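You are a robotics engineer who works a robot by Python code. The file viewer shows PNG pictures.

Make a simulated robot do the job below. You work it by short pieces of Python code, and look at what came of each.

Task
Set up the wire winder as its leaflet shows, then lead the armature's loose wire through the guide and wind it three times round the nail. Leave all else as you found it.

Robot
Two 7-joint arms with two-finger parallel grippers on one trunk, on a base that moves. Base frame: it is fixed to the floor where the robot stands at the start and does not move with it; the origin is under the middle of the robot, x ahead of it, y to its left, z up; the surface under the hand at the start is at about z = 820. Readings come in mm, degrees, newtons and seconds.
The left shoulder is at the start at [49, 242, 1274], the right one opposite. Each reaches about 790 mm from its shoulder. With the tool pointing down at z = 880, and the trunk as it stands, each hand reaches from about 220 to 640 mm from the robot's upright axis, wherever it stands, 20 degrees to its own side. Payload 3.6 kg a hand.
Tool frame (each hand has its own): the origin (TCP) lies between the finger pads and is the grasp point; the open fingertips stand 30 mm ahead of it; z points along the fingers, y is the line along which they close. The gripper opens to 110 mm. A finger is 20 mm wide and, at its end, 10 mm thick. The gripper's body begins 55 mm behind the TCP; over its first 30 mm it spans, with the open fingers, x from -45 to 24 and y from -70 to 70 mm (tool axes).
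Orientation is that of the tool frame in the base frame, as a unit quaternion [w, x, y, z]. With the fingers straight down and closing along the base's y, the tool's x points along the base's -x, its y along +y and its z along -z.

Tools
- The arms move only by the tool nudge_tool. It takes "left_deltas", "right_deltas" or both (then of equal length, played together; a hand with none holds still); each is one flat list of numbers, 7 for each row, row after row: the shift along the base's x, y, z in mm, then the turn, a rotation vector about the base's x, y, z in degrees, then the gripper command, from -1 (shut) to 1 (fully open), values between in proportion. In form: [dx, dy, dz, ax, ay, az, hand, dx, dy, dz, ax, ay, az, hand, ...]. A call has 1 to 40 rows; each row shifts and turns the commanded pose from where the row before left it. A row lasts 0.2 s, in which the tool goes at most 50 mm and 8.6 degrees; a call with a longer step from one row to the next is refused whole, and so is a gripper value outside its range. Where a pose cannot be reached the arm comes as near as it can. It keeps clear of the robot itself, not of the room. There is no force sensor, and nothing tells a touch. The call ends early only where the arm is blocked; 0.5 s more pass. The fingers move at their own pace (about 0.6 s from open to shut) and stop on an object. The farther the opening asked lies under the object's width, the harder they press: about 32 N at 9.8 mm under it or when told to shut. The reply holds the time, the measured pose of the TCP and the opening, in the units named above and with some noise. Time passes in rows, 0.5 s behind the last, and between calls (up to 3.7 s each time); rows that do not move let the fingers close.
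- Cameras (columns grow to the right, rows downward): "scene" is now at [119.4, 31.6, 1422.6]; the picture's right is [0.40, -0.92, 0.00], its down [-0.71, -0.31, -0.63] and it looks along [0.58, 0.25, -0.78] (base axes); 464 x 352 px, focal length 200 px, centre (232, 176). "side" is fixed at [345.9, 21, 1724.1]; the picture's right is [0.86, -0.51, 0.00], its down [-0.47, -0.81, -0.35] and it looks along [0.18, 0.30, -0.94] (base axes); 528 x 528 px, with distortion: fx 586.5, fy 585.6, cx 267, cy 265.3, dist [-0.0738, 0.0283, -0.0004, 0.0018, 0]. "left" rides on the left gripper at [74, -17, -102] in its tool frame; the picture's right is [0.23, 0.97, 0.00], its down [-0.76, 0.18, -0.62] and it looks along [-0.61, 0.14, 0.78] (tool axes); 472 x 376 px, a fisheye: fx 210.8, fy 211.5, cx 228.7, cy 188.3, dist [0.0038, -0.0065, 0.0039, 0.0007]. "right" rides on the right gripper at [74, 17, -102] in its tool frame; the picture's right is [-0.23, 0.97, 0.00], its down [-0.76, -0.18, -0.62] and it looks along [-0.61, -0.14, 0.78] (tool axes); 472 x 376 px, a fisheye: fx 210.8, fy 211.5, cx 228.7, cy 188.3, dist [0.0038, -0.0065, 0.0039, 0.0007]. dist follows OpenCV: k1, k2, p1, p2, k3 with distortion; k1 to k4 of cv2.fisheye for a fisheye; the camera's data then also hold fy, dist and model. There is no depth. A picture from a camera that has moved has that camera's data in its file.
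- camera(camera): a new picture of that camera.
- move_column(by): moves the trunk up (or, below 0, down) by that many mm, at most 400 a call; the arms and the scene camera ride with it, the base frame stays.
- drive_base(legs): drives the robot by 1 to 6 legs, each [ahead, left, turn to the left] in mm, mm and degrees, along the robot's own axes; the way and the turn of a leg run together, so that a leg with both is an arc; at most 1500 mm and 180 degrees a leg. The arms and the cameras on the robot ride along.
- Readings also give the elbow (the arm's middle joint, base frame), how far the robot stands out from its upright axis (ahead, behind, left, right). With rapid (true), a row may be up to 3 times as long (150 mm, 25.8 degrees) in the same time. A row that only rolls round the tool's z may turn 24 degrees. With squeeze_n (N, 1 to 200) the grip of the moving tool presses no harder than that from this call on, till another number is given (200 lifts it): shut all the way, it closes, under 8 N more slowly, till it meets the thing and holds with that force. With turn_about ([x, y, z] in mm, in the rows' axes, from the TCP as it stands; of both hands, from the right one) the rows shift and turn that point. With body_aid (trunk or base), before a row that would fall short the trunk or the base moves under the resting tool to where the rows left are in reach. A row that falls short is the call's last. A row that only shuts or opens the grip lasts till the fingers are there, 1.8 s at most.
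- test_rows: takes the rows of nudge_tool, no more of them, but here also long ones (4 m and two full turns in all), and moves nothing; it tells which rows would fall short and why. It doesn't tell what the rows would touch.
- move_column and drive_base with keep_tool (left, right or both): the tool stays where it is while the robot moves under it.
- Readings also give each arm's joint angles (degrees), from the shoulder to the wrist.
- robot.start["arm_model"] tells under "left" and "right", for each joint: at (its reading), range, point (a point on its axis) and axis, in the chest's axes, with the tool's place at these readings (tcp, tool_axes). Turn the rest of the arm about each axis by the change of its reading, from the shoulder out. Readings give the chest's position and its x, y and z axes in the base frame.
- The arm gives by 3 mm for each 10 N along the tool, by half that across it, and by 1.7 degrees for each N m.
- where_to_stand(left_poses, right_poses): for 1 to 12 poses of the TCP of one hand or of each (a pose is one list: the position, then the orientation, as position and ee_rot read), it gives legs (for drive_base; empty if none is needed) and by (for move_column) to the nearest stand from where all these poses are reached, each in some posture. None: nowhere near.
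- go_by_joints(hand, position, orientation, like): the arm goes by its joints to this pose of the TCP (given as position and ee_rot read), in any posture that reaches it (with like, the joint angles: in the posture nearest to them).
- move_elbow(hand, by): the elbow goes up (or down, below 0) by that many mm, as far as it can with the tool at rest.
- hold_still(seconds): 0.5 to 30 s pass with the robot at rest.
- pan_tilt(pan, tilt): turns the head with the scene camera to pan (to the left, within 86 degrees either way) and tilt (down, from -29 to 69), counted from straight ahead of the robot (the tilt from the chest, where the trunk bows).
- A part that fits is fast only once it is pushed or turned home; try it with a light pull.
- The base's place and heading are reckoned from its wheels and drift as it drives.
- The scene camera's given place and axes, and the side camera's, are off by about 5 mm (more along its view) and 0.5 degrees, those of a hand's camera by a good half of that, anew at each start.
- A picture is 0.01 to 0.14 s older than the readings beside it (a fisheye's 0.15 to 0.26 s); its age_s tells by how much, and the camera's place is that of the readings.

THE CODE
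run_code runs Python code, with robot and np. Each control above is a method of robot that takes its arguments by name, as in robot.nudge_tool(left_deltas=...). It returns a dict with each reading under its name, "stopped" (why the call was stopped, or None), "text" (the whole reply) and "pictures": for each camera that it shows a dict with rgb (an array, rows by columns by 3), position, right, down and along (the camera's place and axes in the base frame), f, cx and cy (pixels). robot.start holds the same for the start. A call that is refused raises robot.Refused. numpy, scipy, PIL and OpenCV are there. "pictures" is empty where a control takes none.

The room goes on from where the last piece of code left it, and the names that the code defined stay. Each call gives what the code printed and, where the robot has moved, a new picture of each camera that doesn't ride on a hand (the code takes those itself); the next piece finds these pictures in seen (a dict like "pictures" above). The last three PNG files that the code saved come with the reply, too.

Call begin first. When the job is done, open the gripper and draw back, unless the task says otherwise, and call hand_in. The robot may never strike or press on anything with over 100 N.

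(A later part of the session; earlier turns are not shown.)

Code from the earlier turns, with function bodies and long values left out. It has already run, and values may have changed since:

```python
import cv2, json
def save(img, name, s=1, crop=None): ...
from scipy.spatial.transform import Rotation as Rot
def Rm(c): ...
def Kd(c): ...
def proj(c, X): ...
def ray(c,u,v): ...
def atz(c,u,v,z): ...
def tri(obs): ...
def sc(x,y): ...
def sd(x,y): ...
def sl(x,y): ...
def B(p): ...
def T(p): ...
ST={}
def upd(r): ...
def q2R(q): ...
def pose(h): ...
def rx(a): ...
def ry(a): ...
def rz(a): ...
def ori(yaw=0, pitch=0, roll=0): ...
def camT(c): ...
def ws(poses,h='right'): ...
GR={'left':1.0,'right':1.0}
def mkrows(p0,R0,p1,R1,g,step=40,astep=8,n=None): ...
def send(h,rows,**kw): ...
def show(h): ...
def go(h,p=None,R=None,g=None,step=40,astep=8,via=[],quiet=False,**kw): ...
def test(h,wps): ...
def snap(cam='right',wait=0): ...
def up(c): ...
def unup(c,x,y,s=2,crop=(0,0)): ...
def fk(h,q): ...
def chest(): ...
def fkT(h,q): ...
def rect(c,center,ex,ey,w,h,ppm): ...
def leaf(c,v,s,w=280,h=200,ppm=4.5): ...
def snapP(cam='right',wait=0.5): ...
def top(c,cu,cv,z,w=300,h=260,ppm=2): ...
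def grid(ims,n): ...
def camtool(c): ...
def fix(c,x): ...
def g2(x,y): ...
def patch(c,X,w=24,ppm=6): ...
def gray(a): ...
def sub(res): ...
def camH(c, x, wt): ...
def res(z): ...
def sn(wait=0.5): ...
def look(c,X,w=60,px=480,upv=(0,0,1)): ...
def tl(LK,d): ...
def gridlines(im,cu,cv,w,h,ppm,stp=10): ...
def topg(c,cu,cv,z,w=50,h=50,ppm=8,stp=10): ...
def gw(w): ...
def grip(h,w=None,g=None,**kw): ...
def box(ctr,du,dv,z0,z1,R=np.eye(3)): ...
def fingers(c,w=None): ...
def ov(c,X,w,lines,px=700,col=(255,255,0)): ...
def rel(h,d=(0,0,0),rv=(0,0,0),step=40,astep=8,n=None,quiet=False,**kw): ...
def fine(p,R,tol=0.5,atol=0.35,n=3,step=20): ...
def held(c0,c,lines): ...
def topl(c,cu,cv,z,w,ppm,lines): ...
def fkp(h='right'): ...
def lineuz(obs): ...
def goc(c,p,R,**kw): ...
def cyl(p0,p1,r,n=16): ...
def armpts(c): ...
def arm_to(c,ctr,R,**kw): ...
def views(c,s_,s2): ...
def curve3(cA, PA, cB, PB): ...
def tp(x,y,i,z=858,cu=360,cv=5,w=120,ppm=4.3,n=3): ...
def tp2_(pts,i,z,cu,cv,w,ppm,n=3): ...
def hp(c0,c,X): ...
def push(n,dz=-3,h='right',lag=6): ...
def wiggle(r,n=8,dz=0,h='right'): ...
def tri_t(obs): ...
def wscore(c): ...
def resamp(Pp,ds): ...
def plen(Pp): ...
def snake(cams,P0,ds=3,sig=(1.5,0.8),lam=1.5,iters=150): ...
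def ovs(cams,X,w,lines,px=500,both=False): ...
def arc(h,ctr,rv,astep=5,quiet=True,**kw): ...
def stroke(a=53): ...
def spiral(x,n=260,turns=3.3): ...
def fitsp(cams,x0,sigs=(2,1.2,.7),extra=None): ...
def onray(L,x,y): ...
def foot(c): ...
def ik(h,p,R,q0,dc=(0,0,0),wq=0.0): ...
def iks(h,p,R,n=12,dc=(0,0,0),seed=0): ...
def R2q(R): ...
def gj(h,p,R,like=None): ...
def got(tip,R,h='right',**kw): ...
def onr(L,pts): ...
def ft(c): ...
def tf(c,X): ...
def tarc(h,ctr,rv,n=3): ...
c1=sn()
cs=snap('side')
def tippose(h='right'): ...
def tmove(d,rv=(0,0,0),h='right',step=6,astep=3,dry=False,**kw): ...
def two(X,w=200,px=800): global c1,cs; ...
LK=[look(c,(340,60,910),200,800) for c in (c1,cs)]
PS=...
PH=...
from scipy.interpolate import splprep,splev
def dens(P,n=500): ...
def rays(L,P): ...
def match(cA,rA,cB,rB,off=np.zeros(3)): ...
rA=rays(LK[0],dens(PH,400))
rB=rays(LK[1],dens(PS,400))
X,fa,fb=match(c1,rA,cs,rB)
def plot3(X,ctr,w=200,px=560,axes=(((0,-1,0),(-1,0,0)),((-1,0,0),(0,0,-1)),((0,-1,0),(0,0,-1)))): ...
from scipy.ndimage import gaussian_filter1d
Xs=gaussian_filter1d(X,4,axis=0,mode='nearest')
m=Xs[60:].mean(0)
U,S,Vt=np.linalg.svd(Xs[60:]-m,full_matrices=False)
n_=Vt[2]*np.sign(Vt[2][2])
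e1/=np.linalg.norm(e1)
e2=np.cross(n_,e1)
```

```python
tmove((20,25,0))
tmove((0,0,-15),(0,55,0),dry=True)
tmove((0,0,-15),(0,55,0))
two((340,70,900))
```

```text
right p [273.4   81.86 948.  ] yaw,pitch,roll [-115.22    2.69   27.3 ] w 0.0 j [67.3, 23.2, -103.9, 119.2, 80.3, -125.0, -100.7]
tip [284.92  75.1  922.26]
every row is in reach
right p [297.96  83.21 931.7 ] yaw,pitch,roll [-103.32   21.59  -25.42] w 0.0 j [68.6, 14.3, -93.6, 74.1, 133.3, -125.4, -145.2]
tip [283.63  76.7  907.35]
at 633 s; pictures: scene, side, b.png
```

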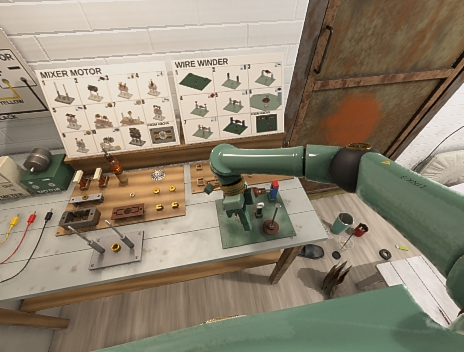

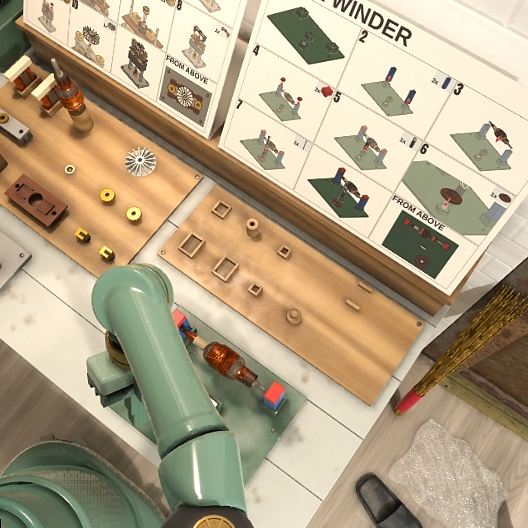

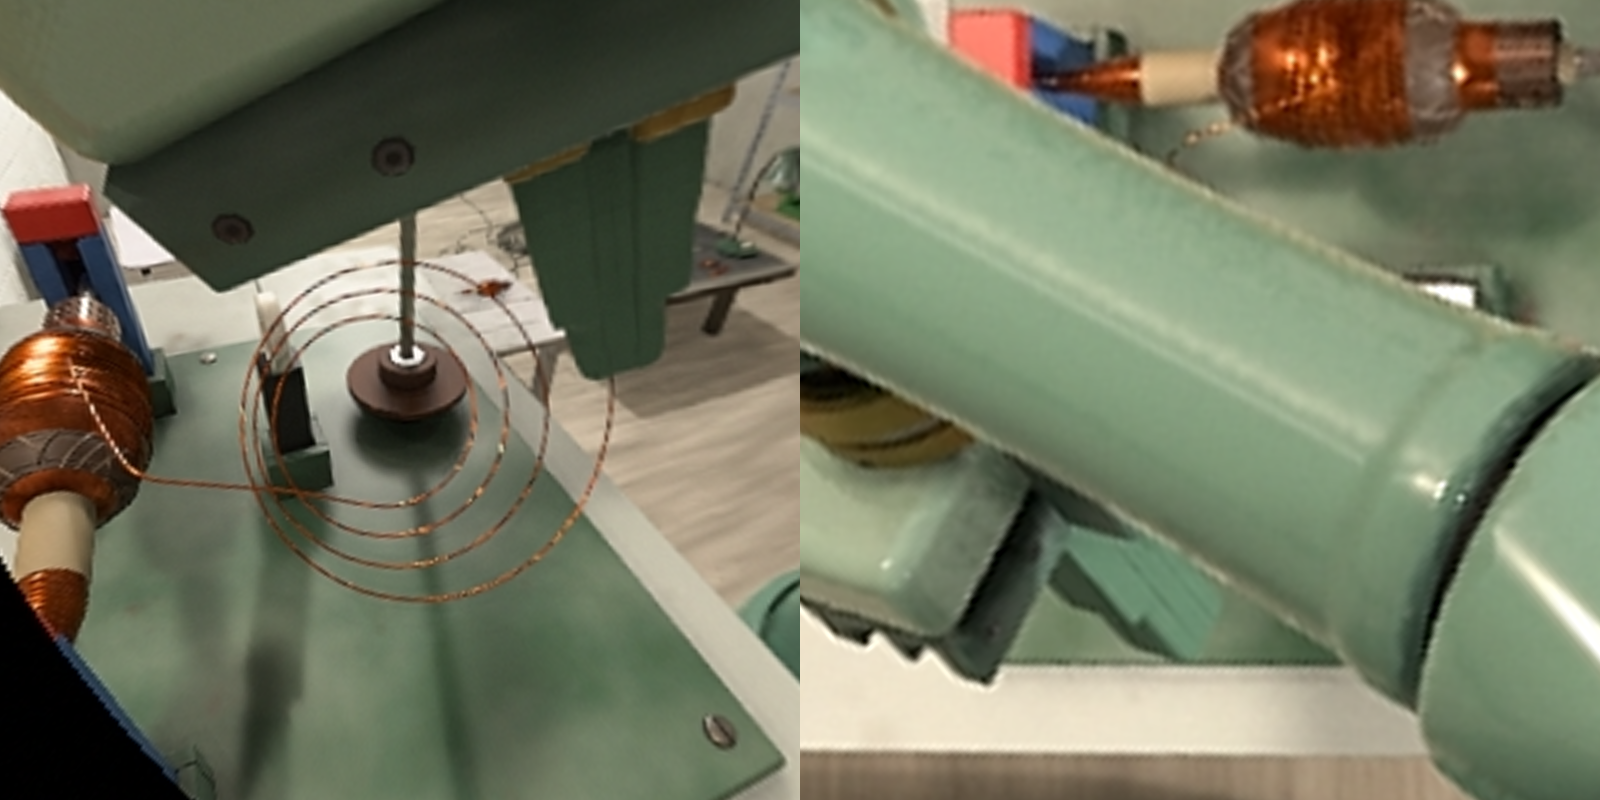

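```python
tmove((-60,0,10),(-20,0,0),dry=True)
tmove((-30,0,5),(-10,0,0)); ca=sn()
tmove((-30,0,5),(-10,0,0)); cb=sn(); cs=snap('side'); cc=snap('scene')
save(grid([look(c,(320,75,905),220,700)[0] for c in (ca,cb,cs,cc)],2),'b.png')
```

```text
every row is in reach
right p [268.48  87.42 935.  ] yaw,pitch,roll [-104.46   31.66  -22.85] w 0.0 j [71.9, 10.5, -102.2, 76.8, 139.3, -128.4, -132.8]
tip [254.07  76.65 912.25]
right p [237.45  90.54 936.9 ] yaw,pitch,roll [-106.27   41.4   -19.48] w 0.0 j [74.8, 5.7, -110.6, 78.5, 146.1, -130.3, -122.0]
tip [223.1   75.89 916.39]
at 638 s; pictures: scene, side, b.png
```

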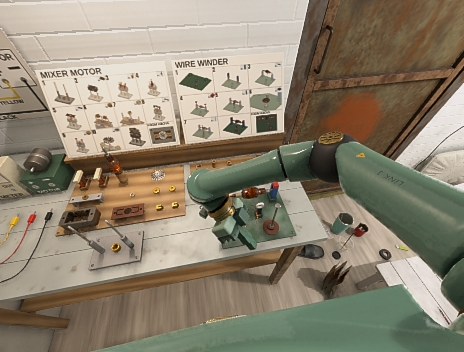

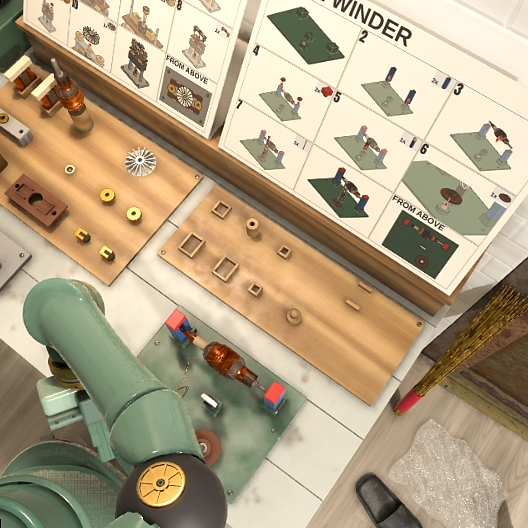

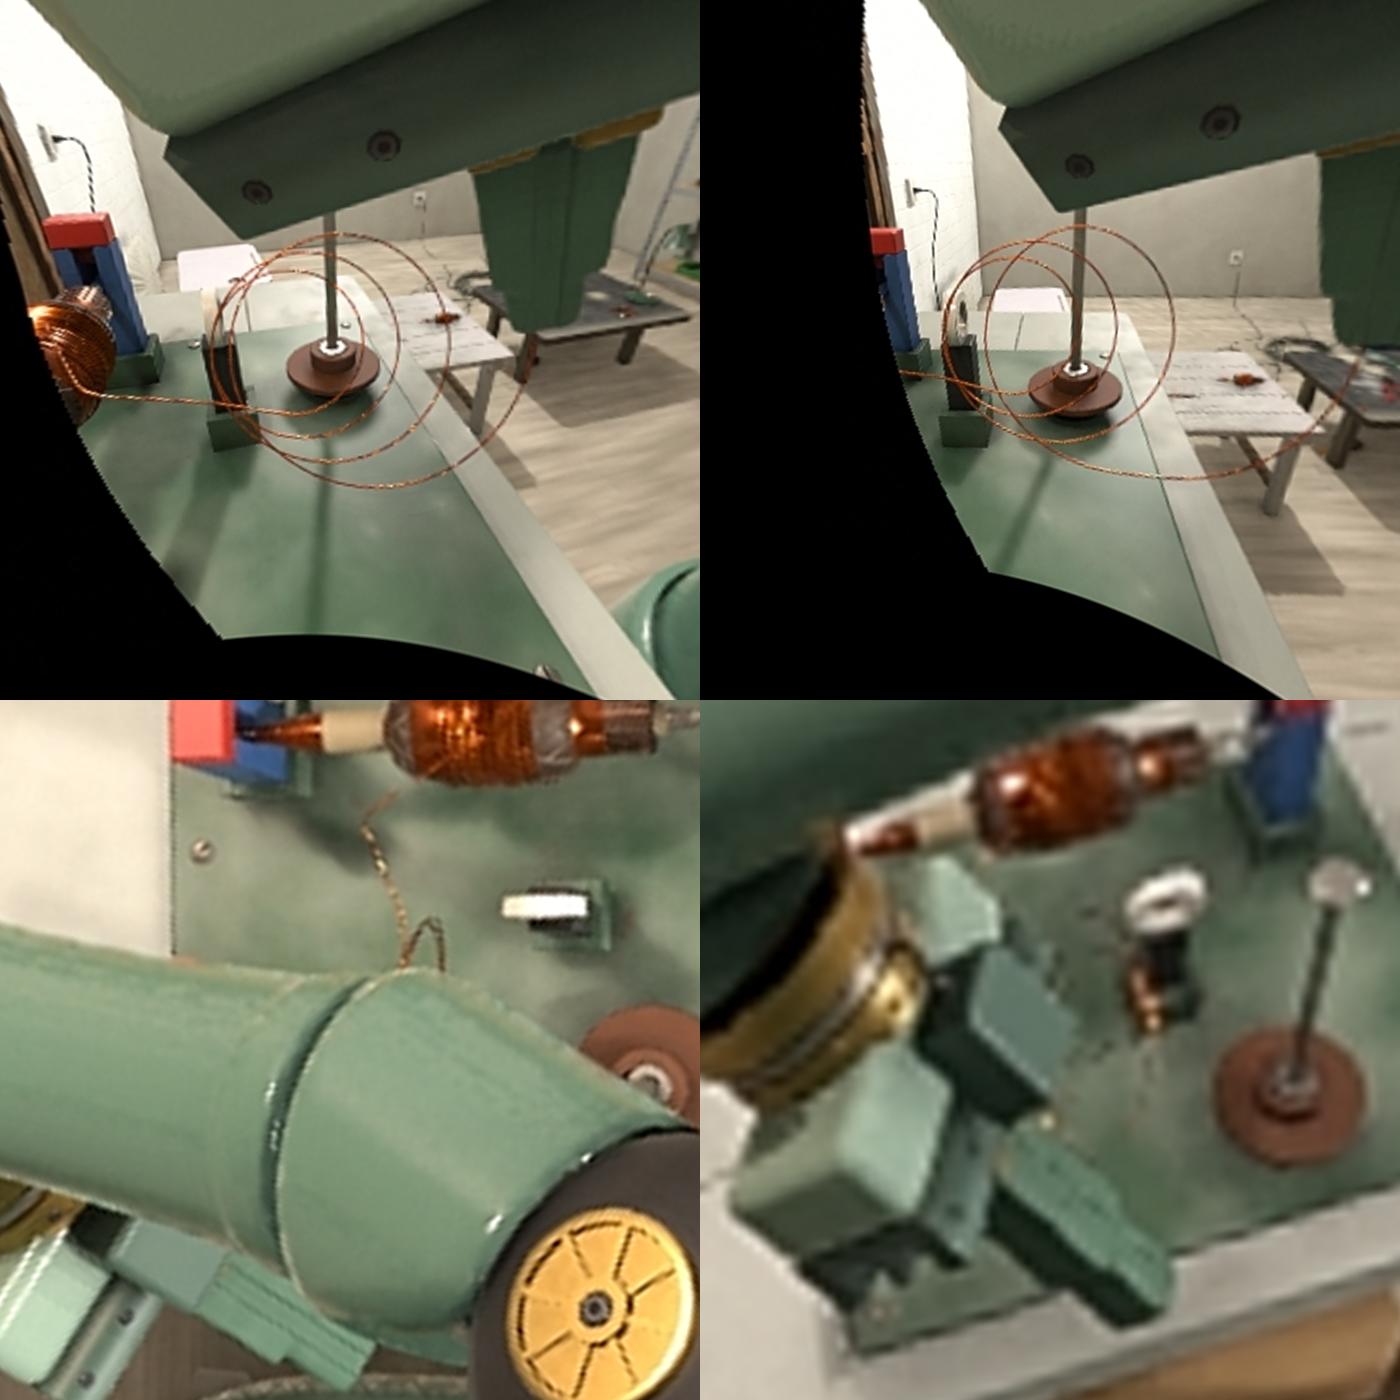

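```python
tmove((0,0,0),(0,-45,0),dry=True)
tmove((0,0,0),(0,-45,0))
two((320,70,905),220)
```

```text
every row is in reach
right p [218.86  91.77 941.8 ] yaw,pitch,roll [-130.37   18.65   25.8 ] w 0.0 j [81.9, 5.0, -120.2, 110.1, 111.2, -120.0, -80.5]
tip [223.07  77.23 917.06]
at 642 s; pictures: scene, side, b.png
```

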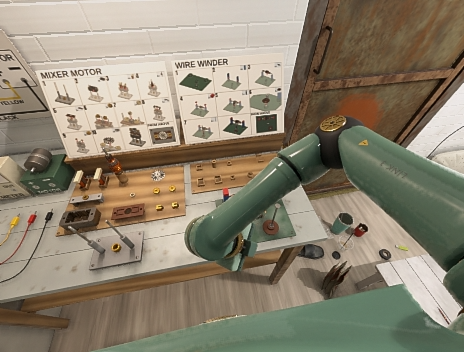

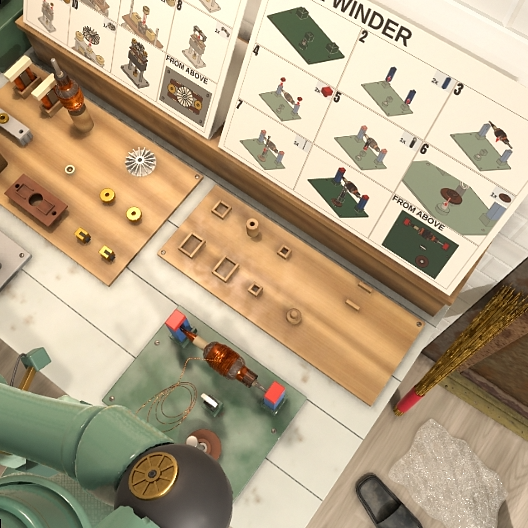

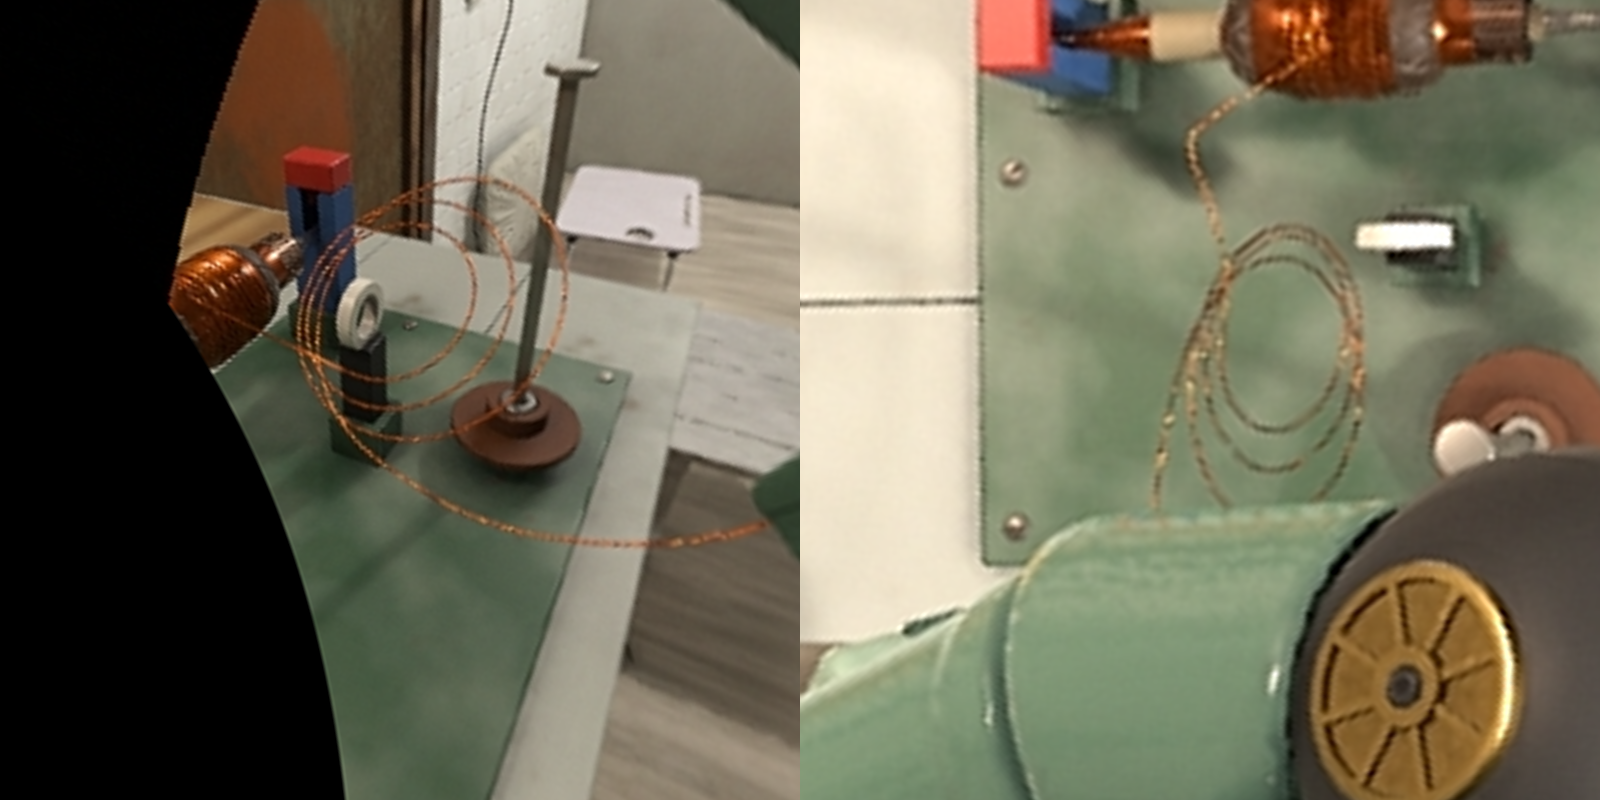

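```python
LK=[look(c,(335,60,905),120,850) for c in (c1,cs)]
save(np.hstack([l[0] for l in LK]),'b.png'); print(c1['position'])
```

```text
[ 261.63  187.02 1012.27]
at 642 s; pictures: b.png
```

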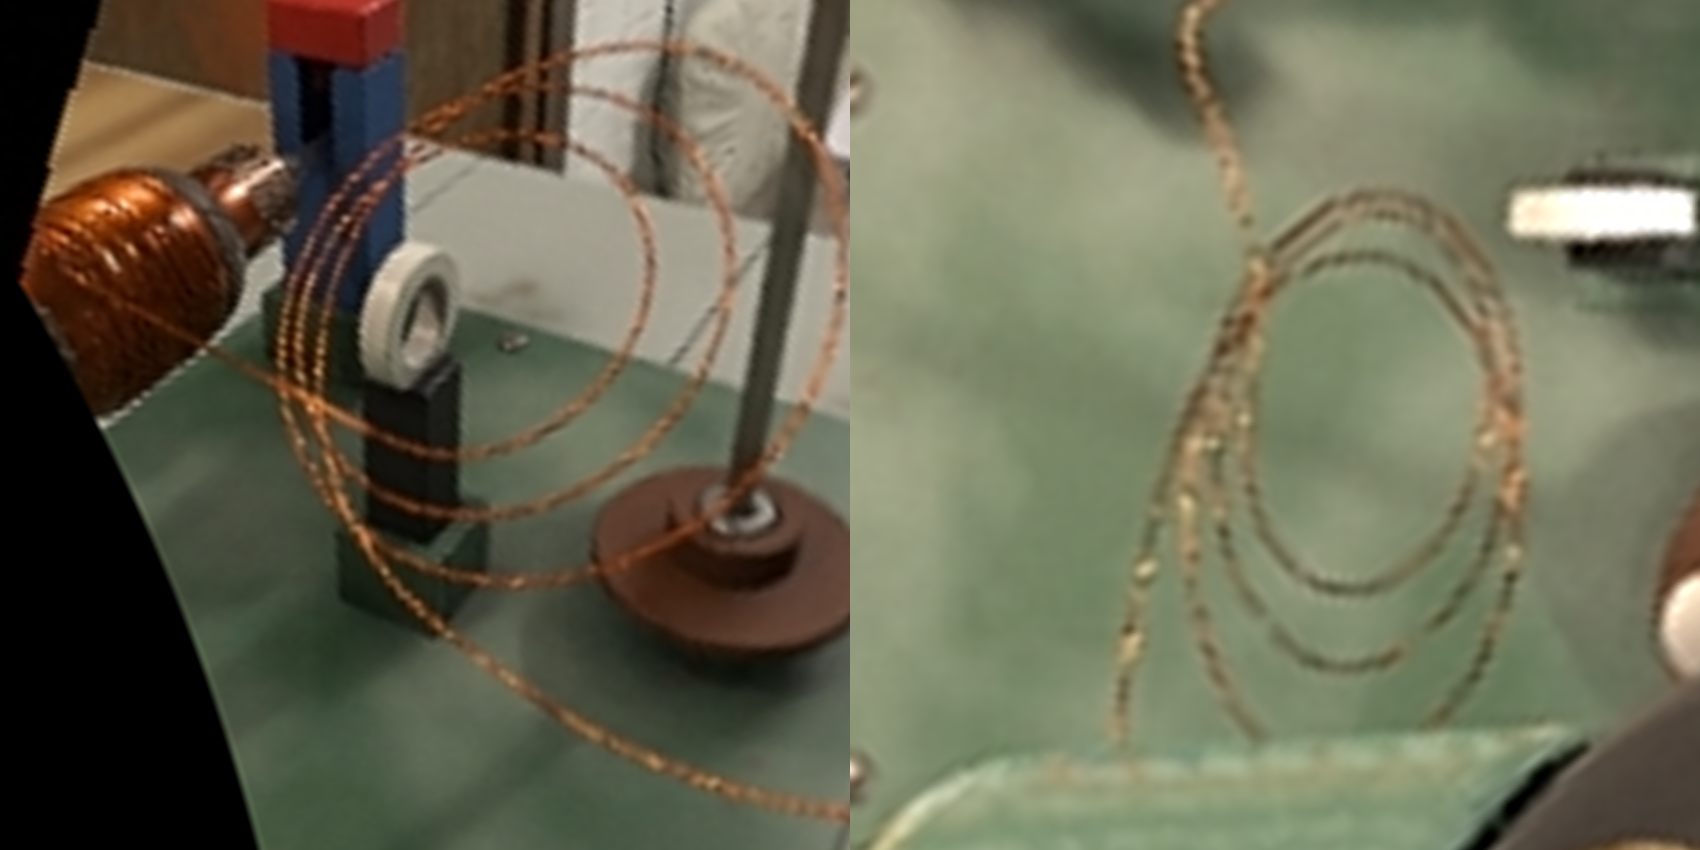

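```python
tmove((0,0,10),(-30,0,0),dry=True)
tmove((0,0,10),(-30,0,0))
print(T(ST['right_elbow']))
two((320,65,910),160,850)
```

```text
every row is in reach
right p [220.3  100.82 941.8 ] yaw,pitch,roll [-142.8    39.35   50.81] w 0.0 j [81.6, -18.6, -136.0, 84.6, 142.7, -137.2, -75.4]
tip [224.63  75.9  927.63]
[ 244.45   59.57 1231.2 ]
at 644 s; pictures: scene, side, b.png
```

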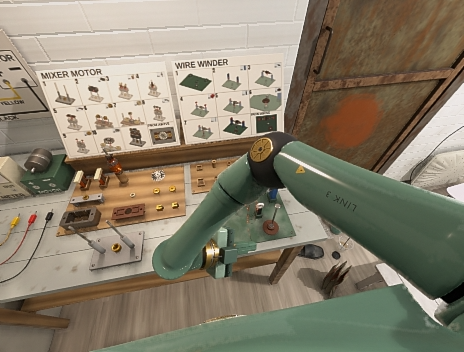

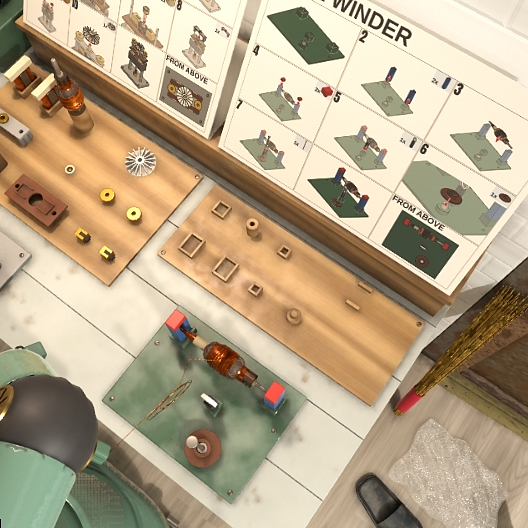

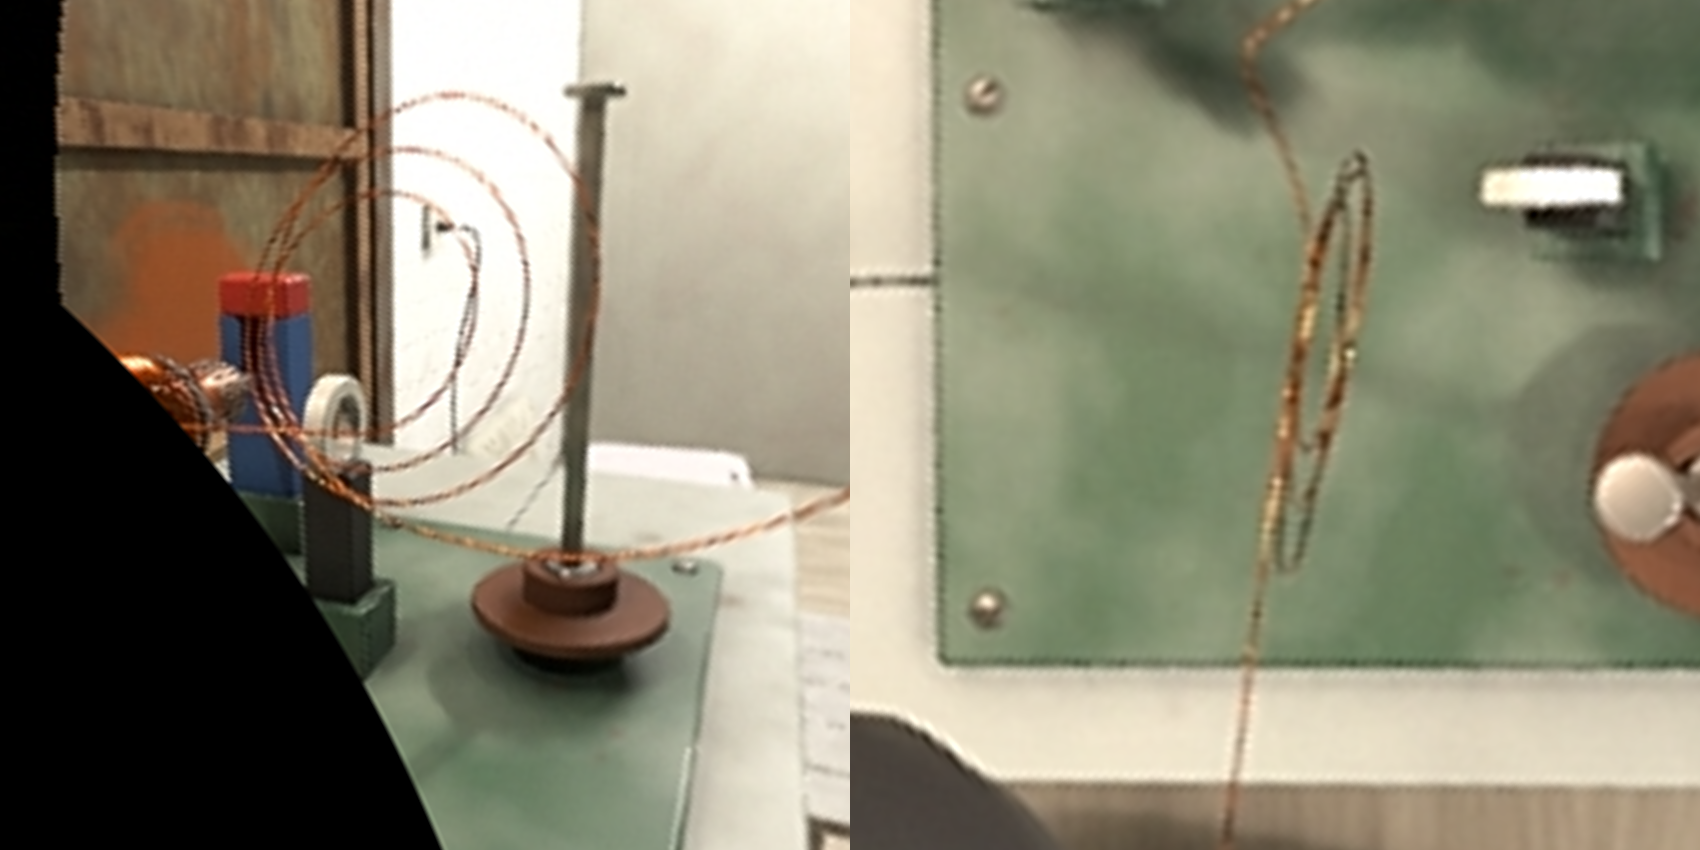

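```python
ims=[]
tmove((35,0,15)); a=sn(); b=snap('side'); ims+=[look(a,(335,60,920),150,600)[0],look(b,(335,60,920),150,600)[0]]
tmove((0,-50,10)); a=sn(); b=snap('side'); ims+=[look(a,(335,60,920),150,600)[0],look(b,(335,60,920),150,600)[0]]
save(grid(ims,2),'b.png')
```

```text
right p [255.18  99.88 956.5 ] yaw,pitch,roll [-142.81   39.36   50.61] w 0.0 j [84.0, -16.6, -134.2, 81.9, 142.4, -139.1, -80.0]
tip [259.43  74.97 942.27]
right p [255.04  50.22 966.3 ] yaw,pitch,roll [-142.93   39.33   50.68] w 0.0 j [87.3, -8.1, -134.0, 93.6, 139.1, -138.1, -77.2]
tip [259.27  25.29 952.09]
at 650 s; pictures: scene, side, b.png
```

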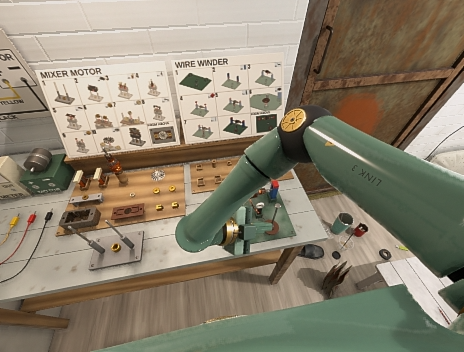

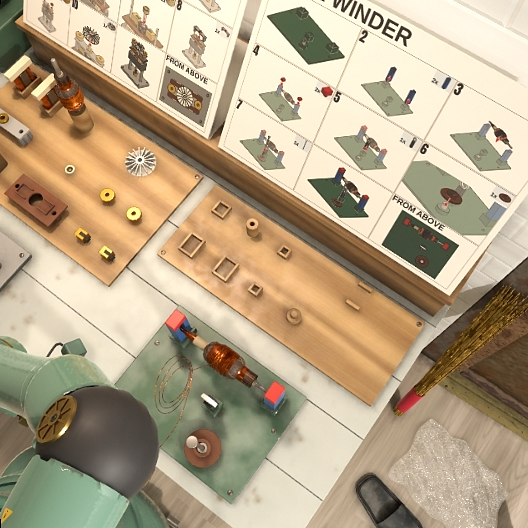

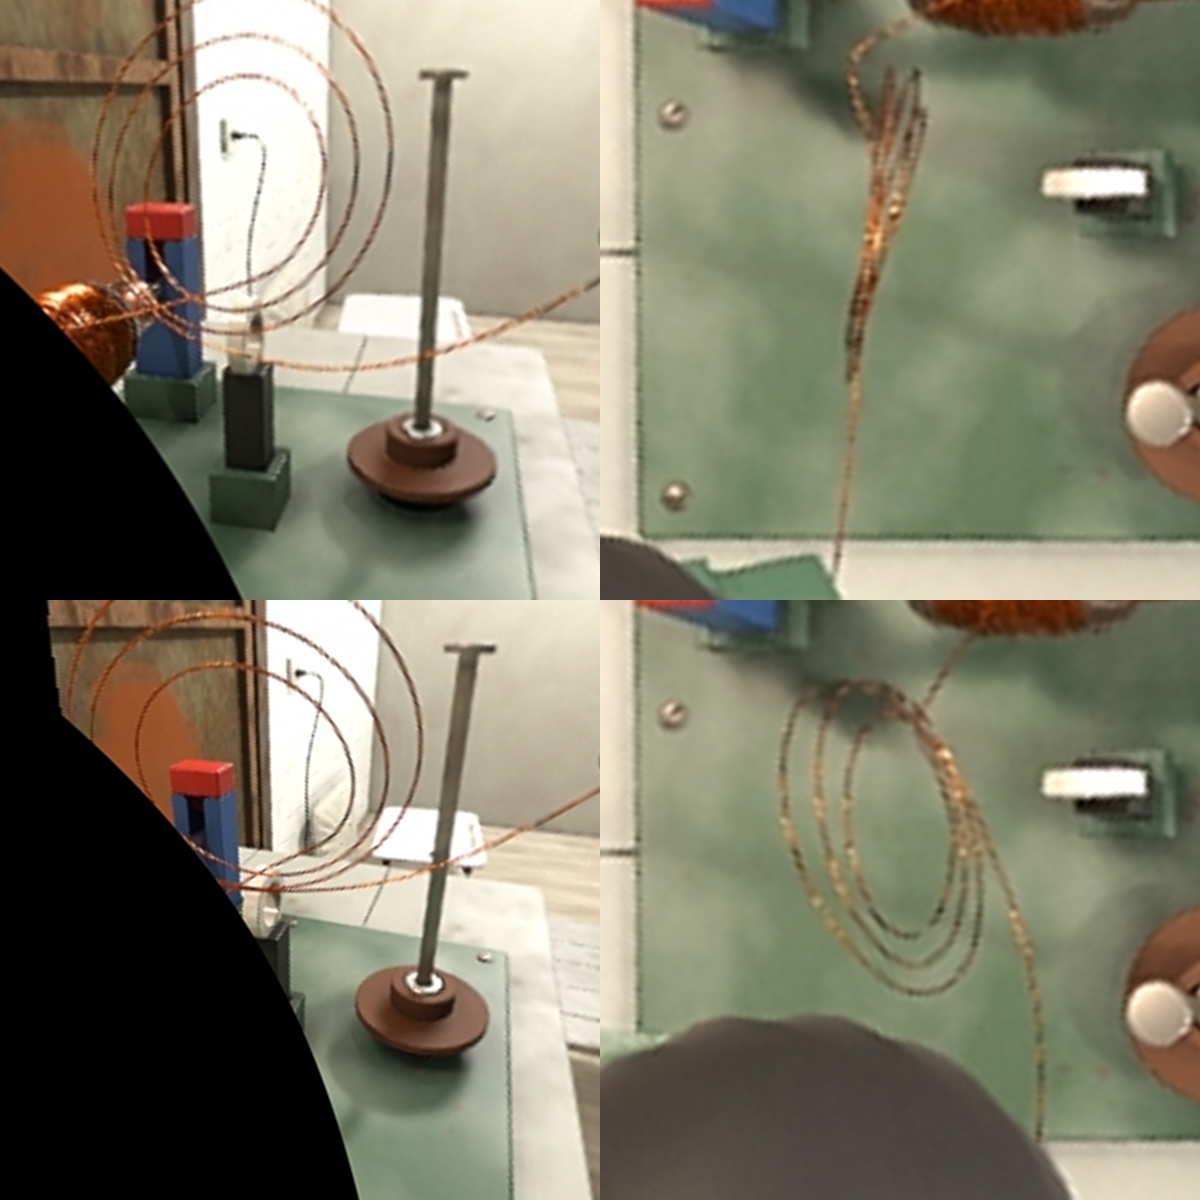

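```python
c1=sn(); cs=snap('side')
LK=[look(c,(345,62,945),140,850) for c in (c1,cs)]
save(np.hstack([l[0] for l in LK]),'b.png'); print(c1['position'])
save(look(snap('scene'),(345,62,945),200,700)[0],'c.png')
```

```text
[297.13 169.05 980.22]
at 651 s; pictures: scene, side, b.png, c.png
```

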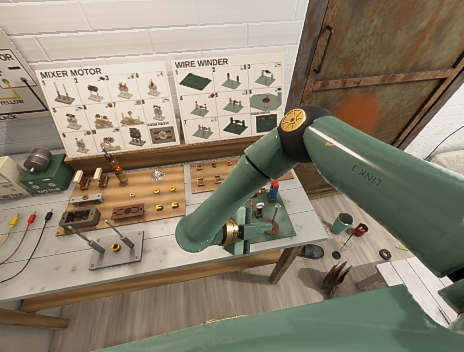

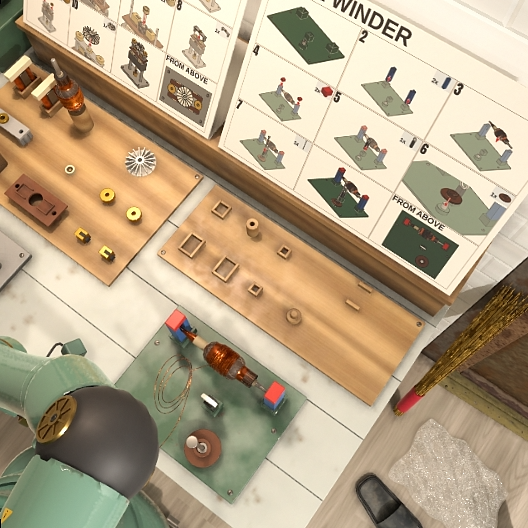

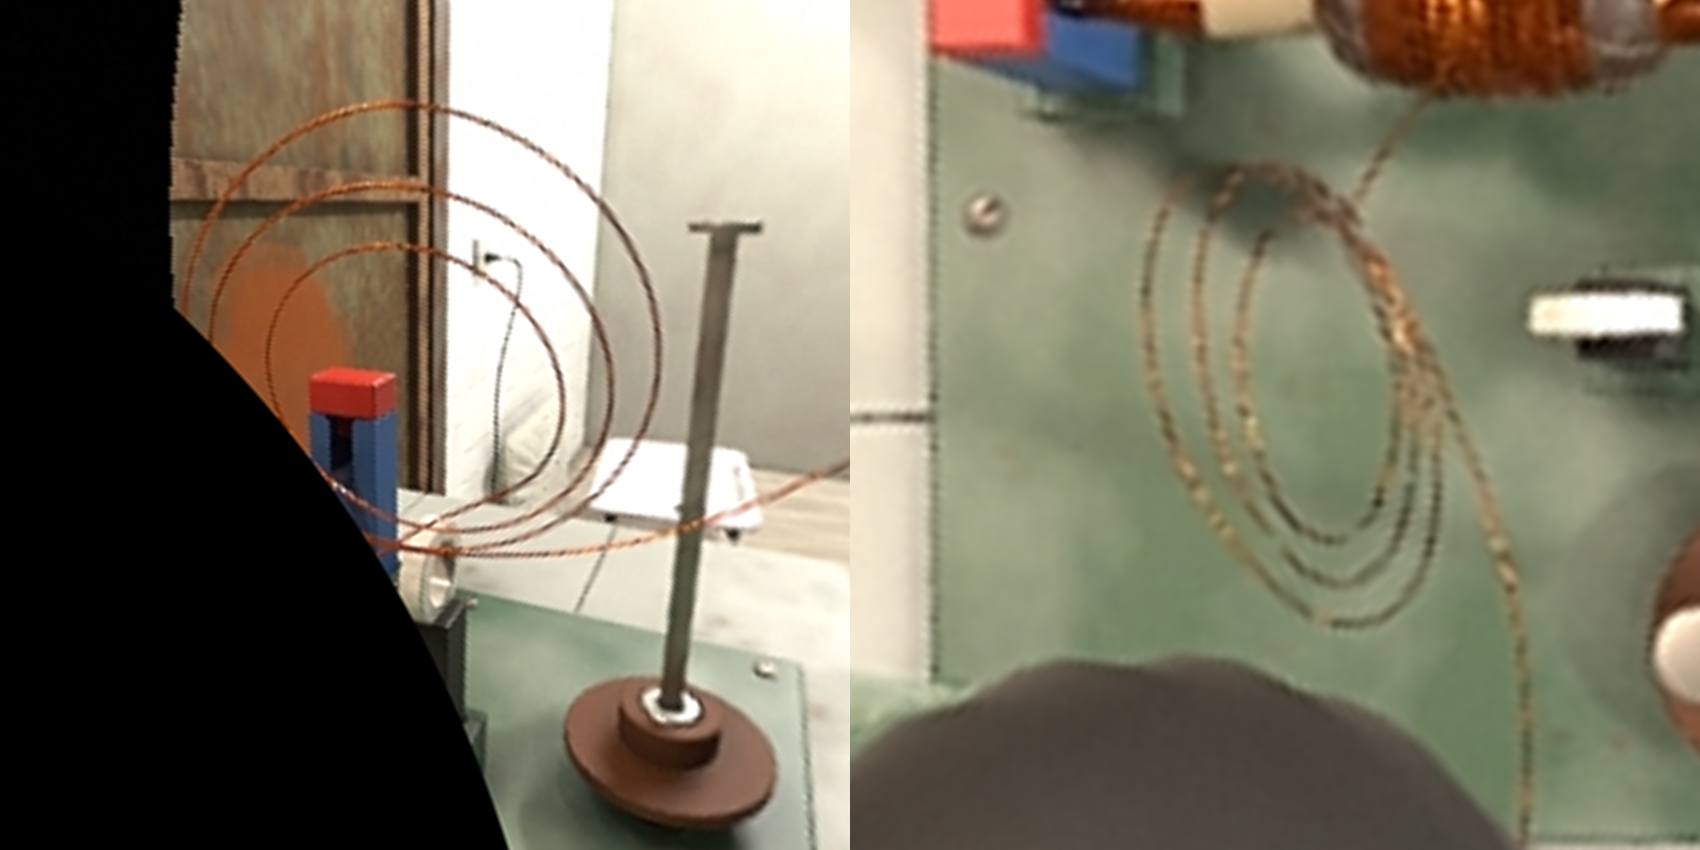

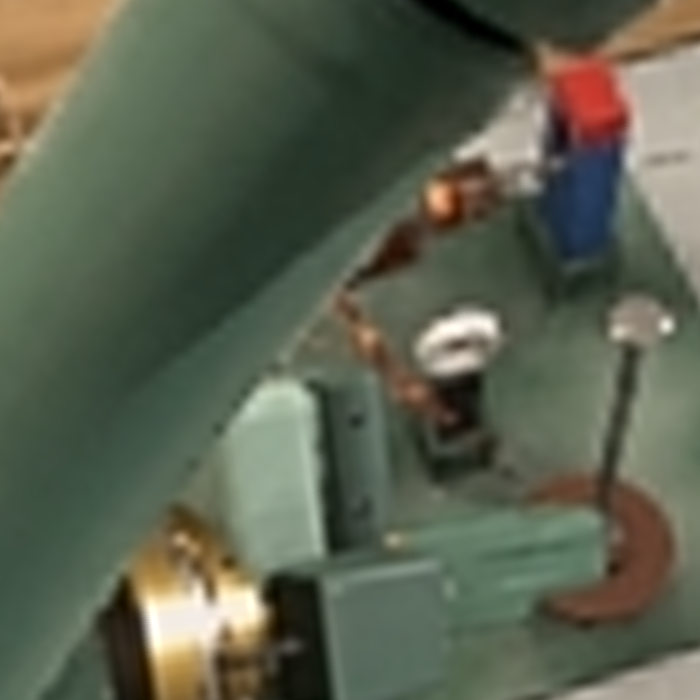

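```python
def step2(d,rv=(0,0,0),X=(345,62,930),w=130,px=560,**kw):
    tmove(d,rv,**kw); a=sn(); b=snap('side'); LOG.append((a,b)); return np.vstack([look(a,X,w,px)[0],look(b,X,w,px)[0]])
LOG=[]
ims=[step2((0,50,-10)),step2((-12,12,-5)),step2((-12,6,-5))]
save(np.hstack(ims),'b.png')
```

```text
right p [253.98 101.68 956.4 ] yaw,pitch,roll [-142.76   39.41   50.64] w 0.0 j [84.3, -16.8, -134.0, 82.2, 143.0, -139.5, -79.6]
tip [258.26  76.77 942.19]
right p [241.73 113.27 950.4 ] yaw,pitch,roll [-142.8    39.35   50.81] w 0.0 j [83.4, -19.2, -134.7, 81.0, 144.2, -139.1, -78.5]
tip [246.06  88.34 936.23]
right p [228.67 119.87 945.3 ] yaw,pitch,roll [-142.73   39.32   50.69] w 0.0 j [82.1, -21.0, -135.4, 80.4, 144.7, -138.5, -77.5]
tip [232.99  94.96 931.09]
at 656 s; pictures: scene, side, b.png
```

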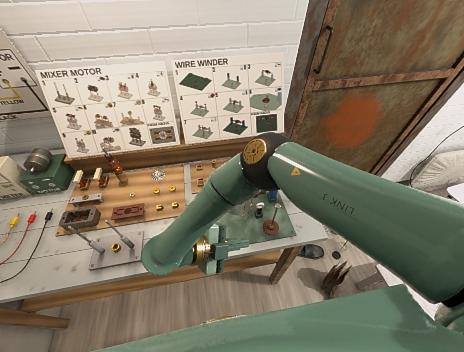

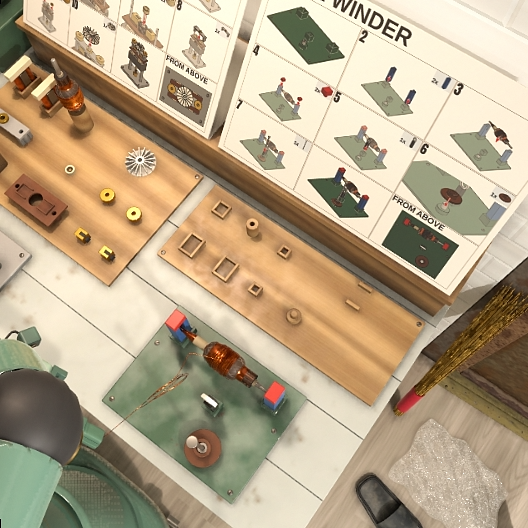

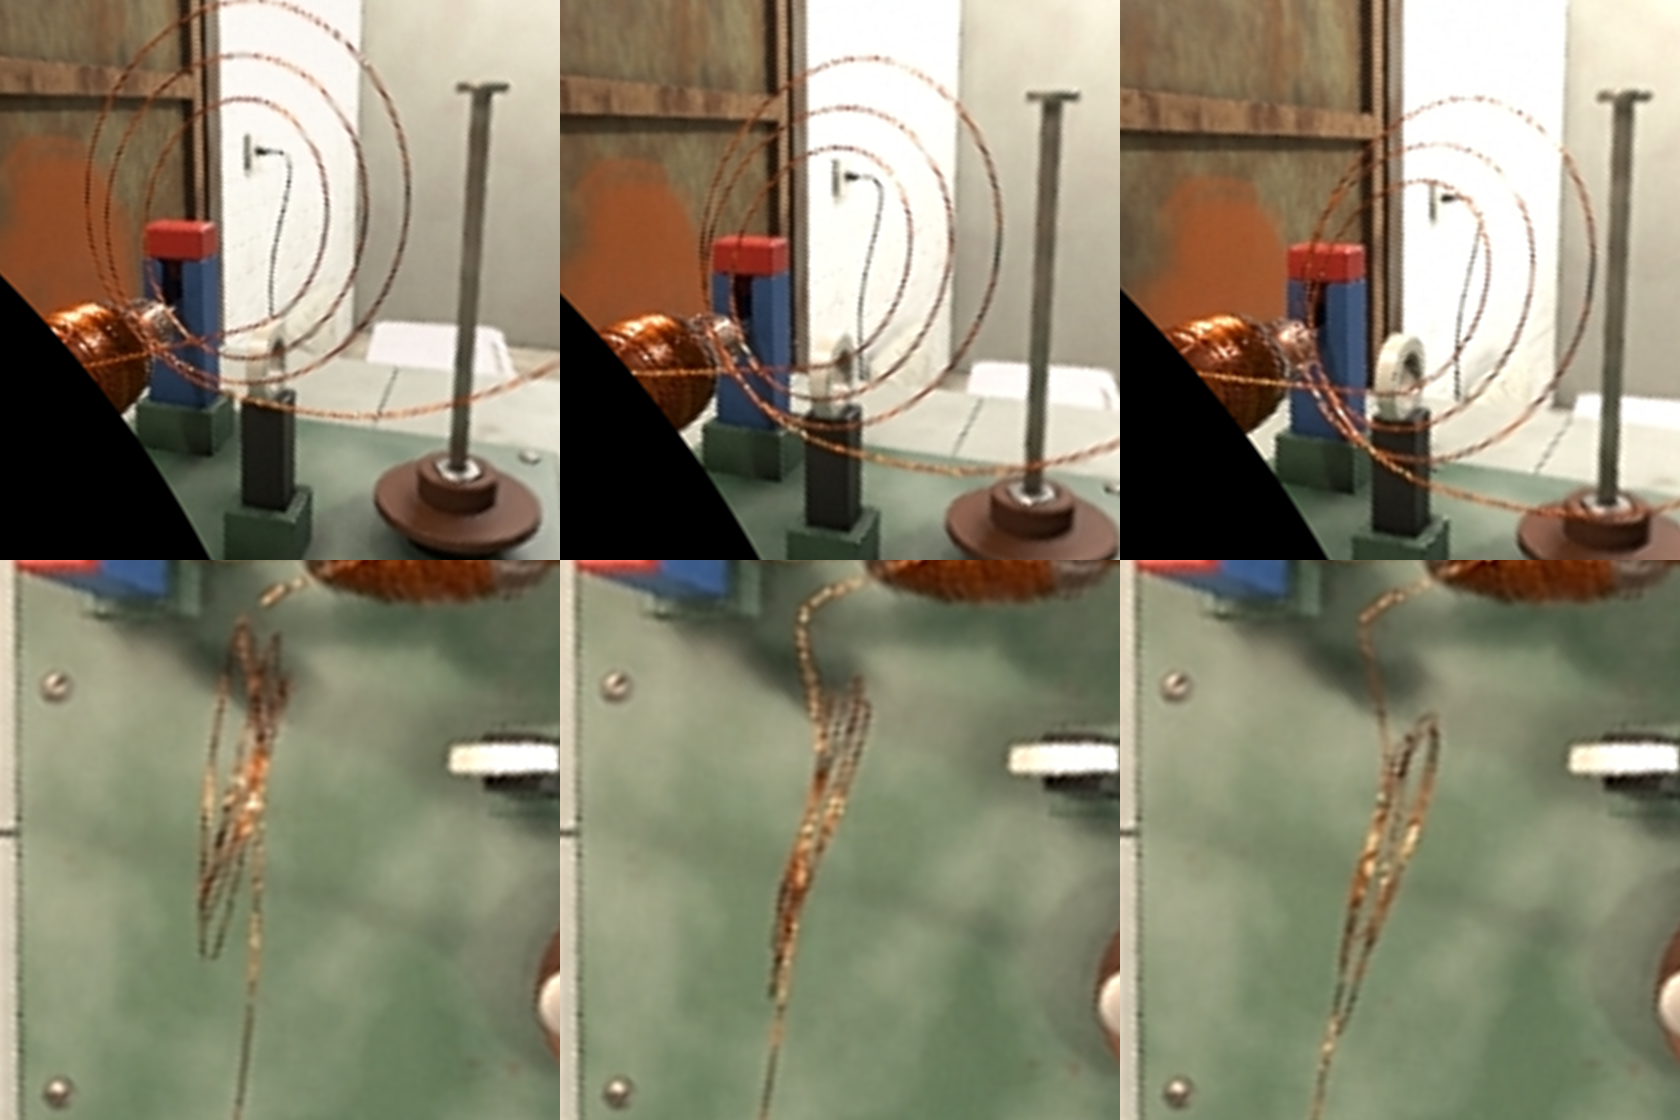

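```python
ims=[step2((20,-5,8))]
tmove((0,0,0),(55,-10,-33),dry=True)
ims+=[step2((0,0,0),(27.5,-5,-16.5)),step2((0,0,0),(27.5,-5,-16.5))]
save(np.hstack(ims),'b.png')
```

```text
right p [250.42 114.58 953.1 ] yaw,pitch,roll [-142.73   39.32   50.69] w 0.0 j [83.6, -19.1, -134.4, 79.6, 143.9, -139.4, -80.0]
tip [254.75  89.68 938.89]
every row is in reach
right p [255.02 105.15 963.4 ] yaw,pitch,roll [-148.21   19.83   28.23] w 0.0 j [83.6, 3.2, -115.6, 97.6, 124.4, -123.5, -75.0]
tip [254.88  88.93 939.36]
right p [256.1   91.78 967.1 ] yaw,pitch,roll [-160.55    3.16    5.29] w 0.0 j [75.3, 26.5, -100.5, 114.7, 101.4, -104.4, -75.4]
tip [255.49  88.73 938.27]
at 665 s; pictures: scene, side, b.png
```

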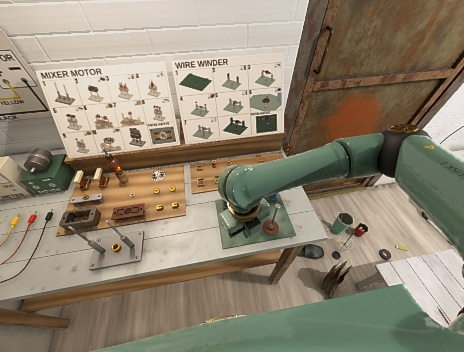

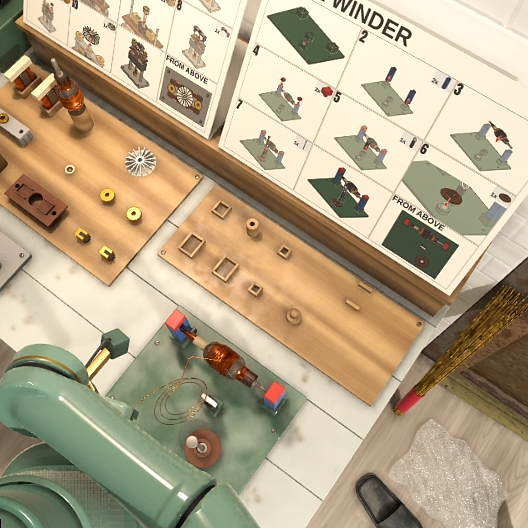

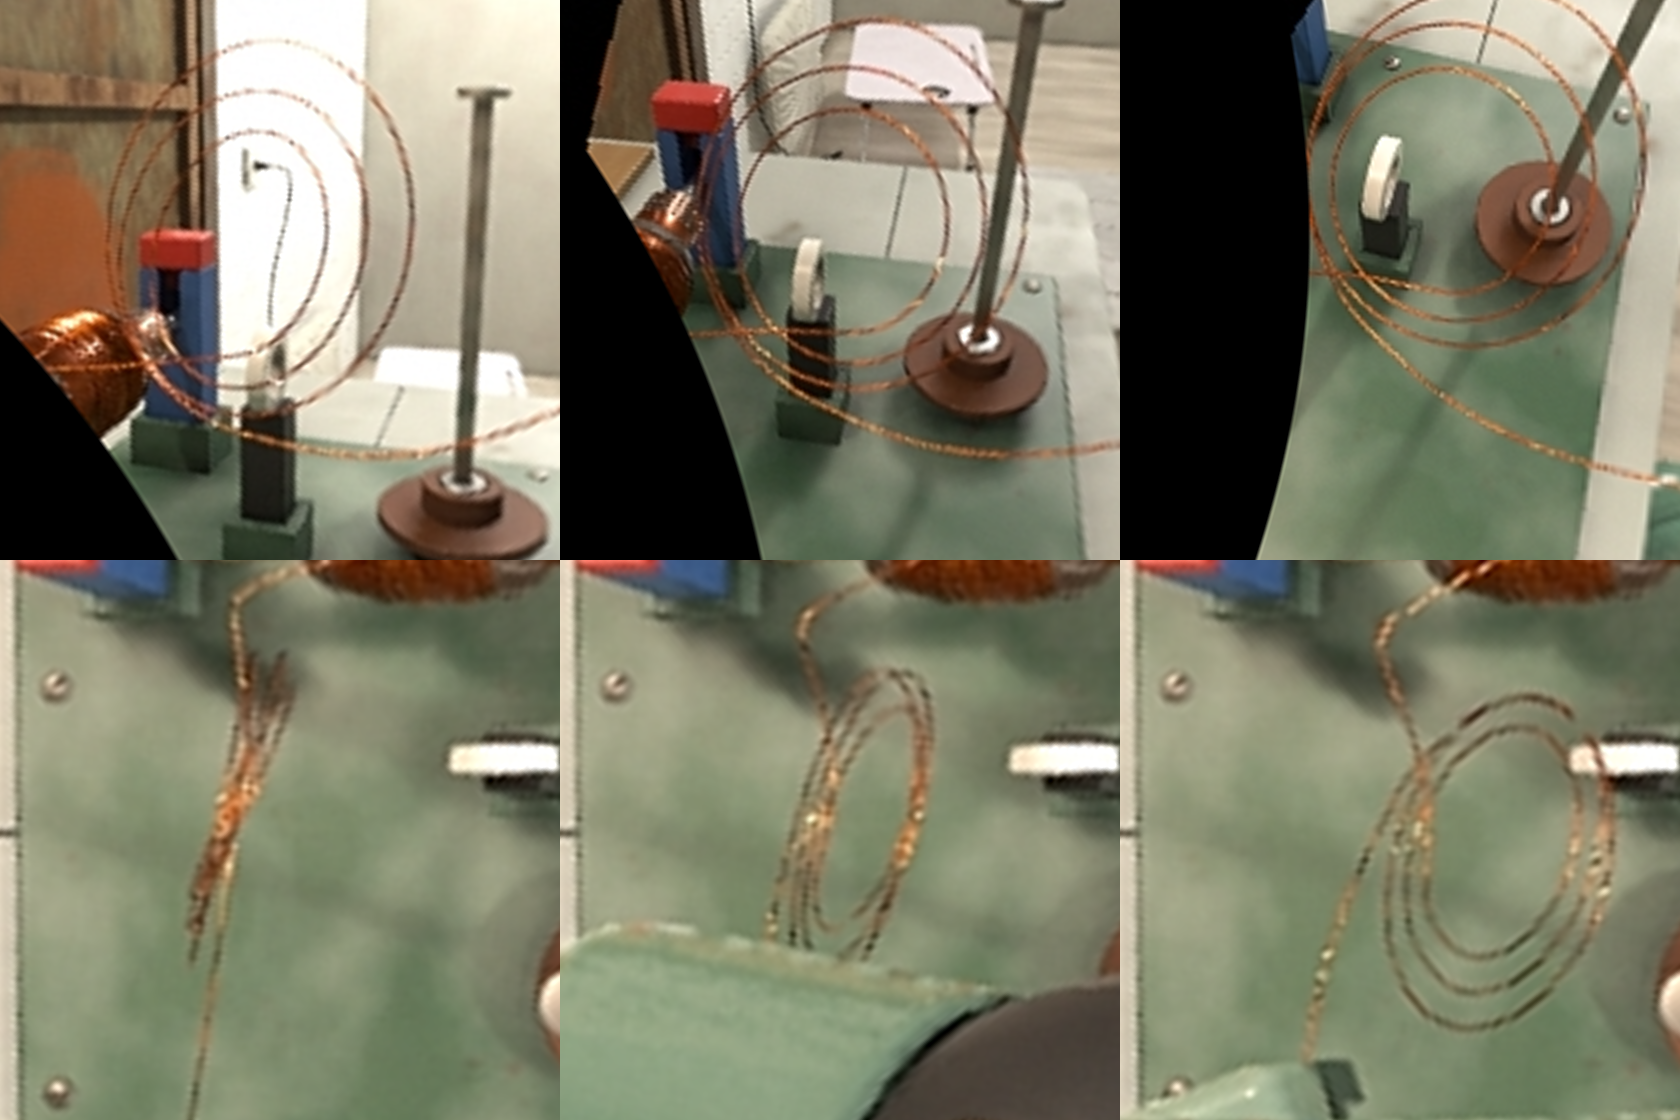

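```python
ax=np.array([0.125,0.64,-0.74]); nn=np.array([0.25,0.7,0.65])
tmove(60*nn,50*ax,dry=True)
ims=[step2(30*nn+[5,0,0],25*ax,X=(345,70,935),w=150),step2(30*nn+[12,0,0],25*ax,X=(345,70,935),w=150)]
save(np.hstack(ims),'b.png')
```

```text
every row is in reach
right p [275.52 109.74 986.9 ] yaw,pitch,roll [-178.1    17.84   -0.87] w 0.0 j [76.8, 24.5, -95.9, 100.1, 121.9, -101.7, -74.9]
tip [266.63 109.88 959.3 ]
right p [ 302.78  124.93 1002.3 ] yaw,pitch,roll [163.74  34.18  -1.68] w 0.0 j [76.3, 22.1, -93.1, 83.5, 141.1, -102.4, -73.0]
tip [287.38 130.31 978.32]
at 670 s; pictures: scene, side, b.png
```

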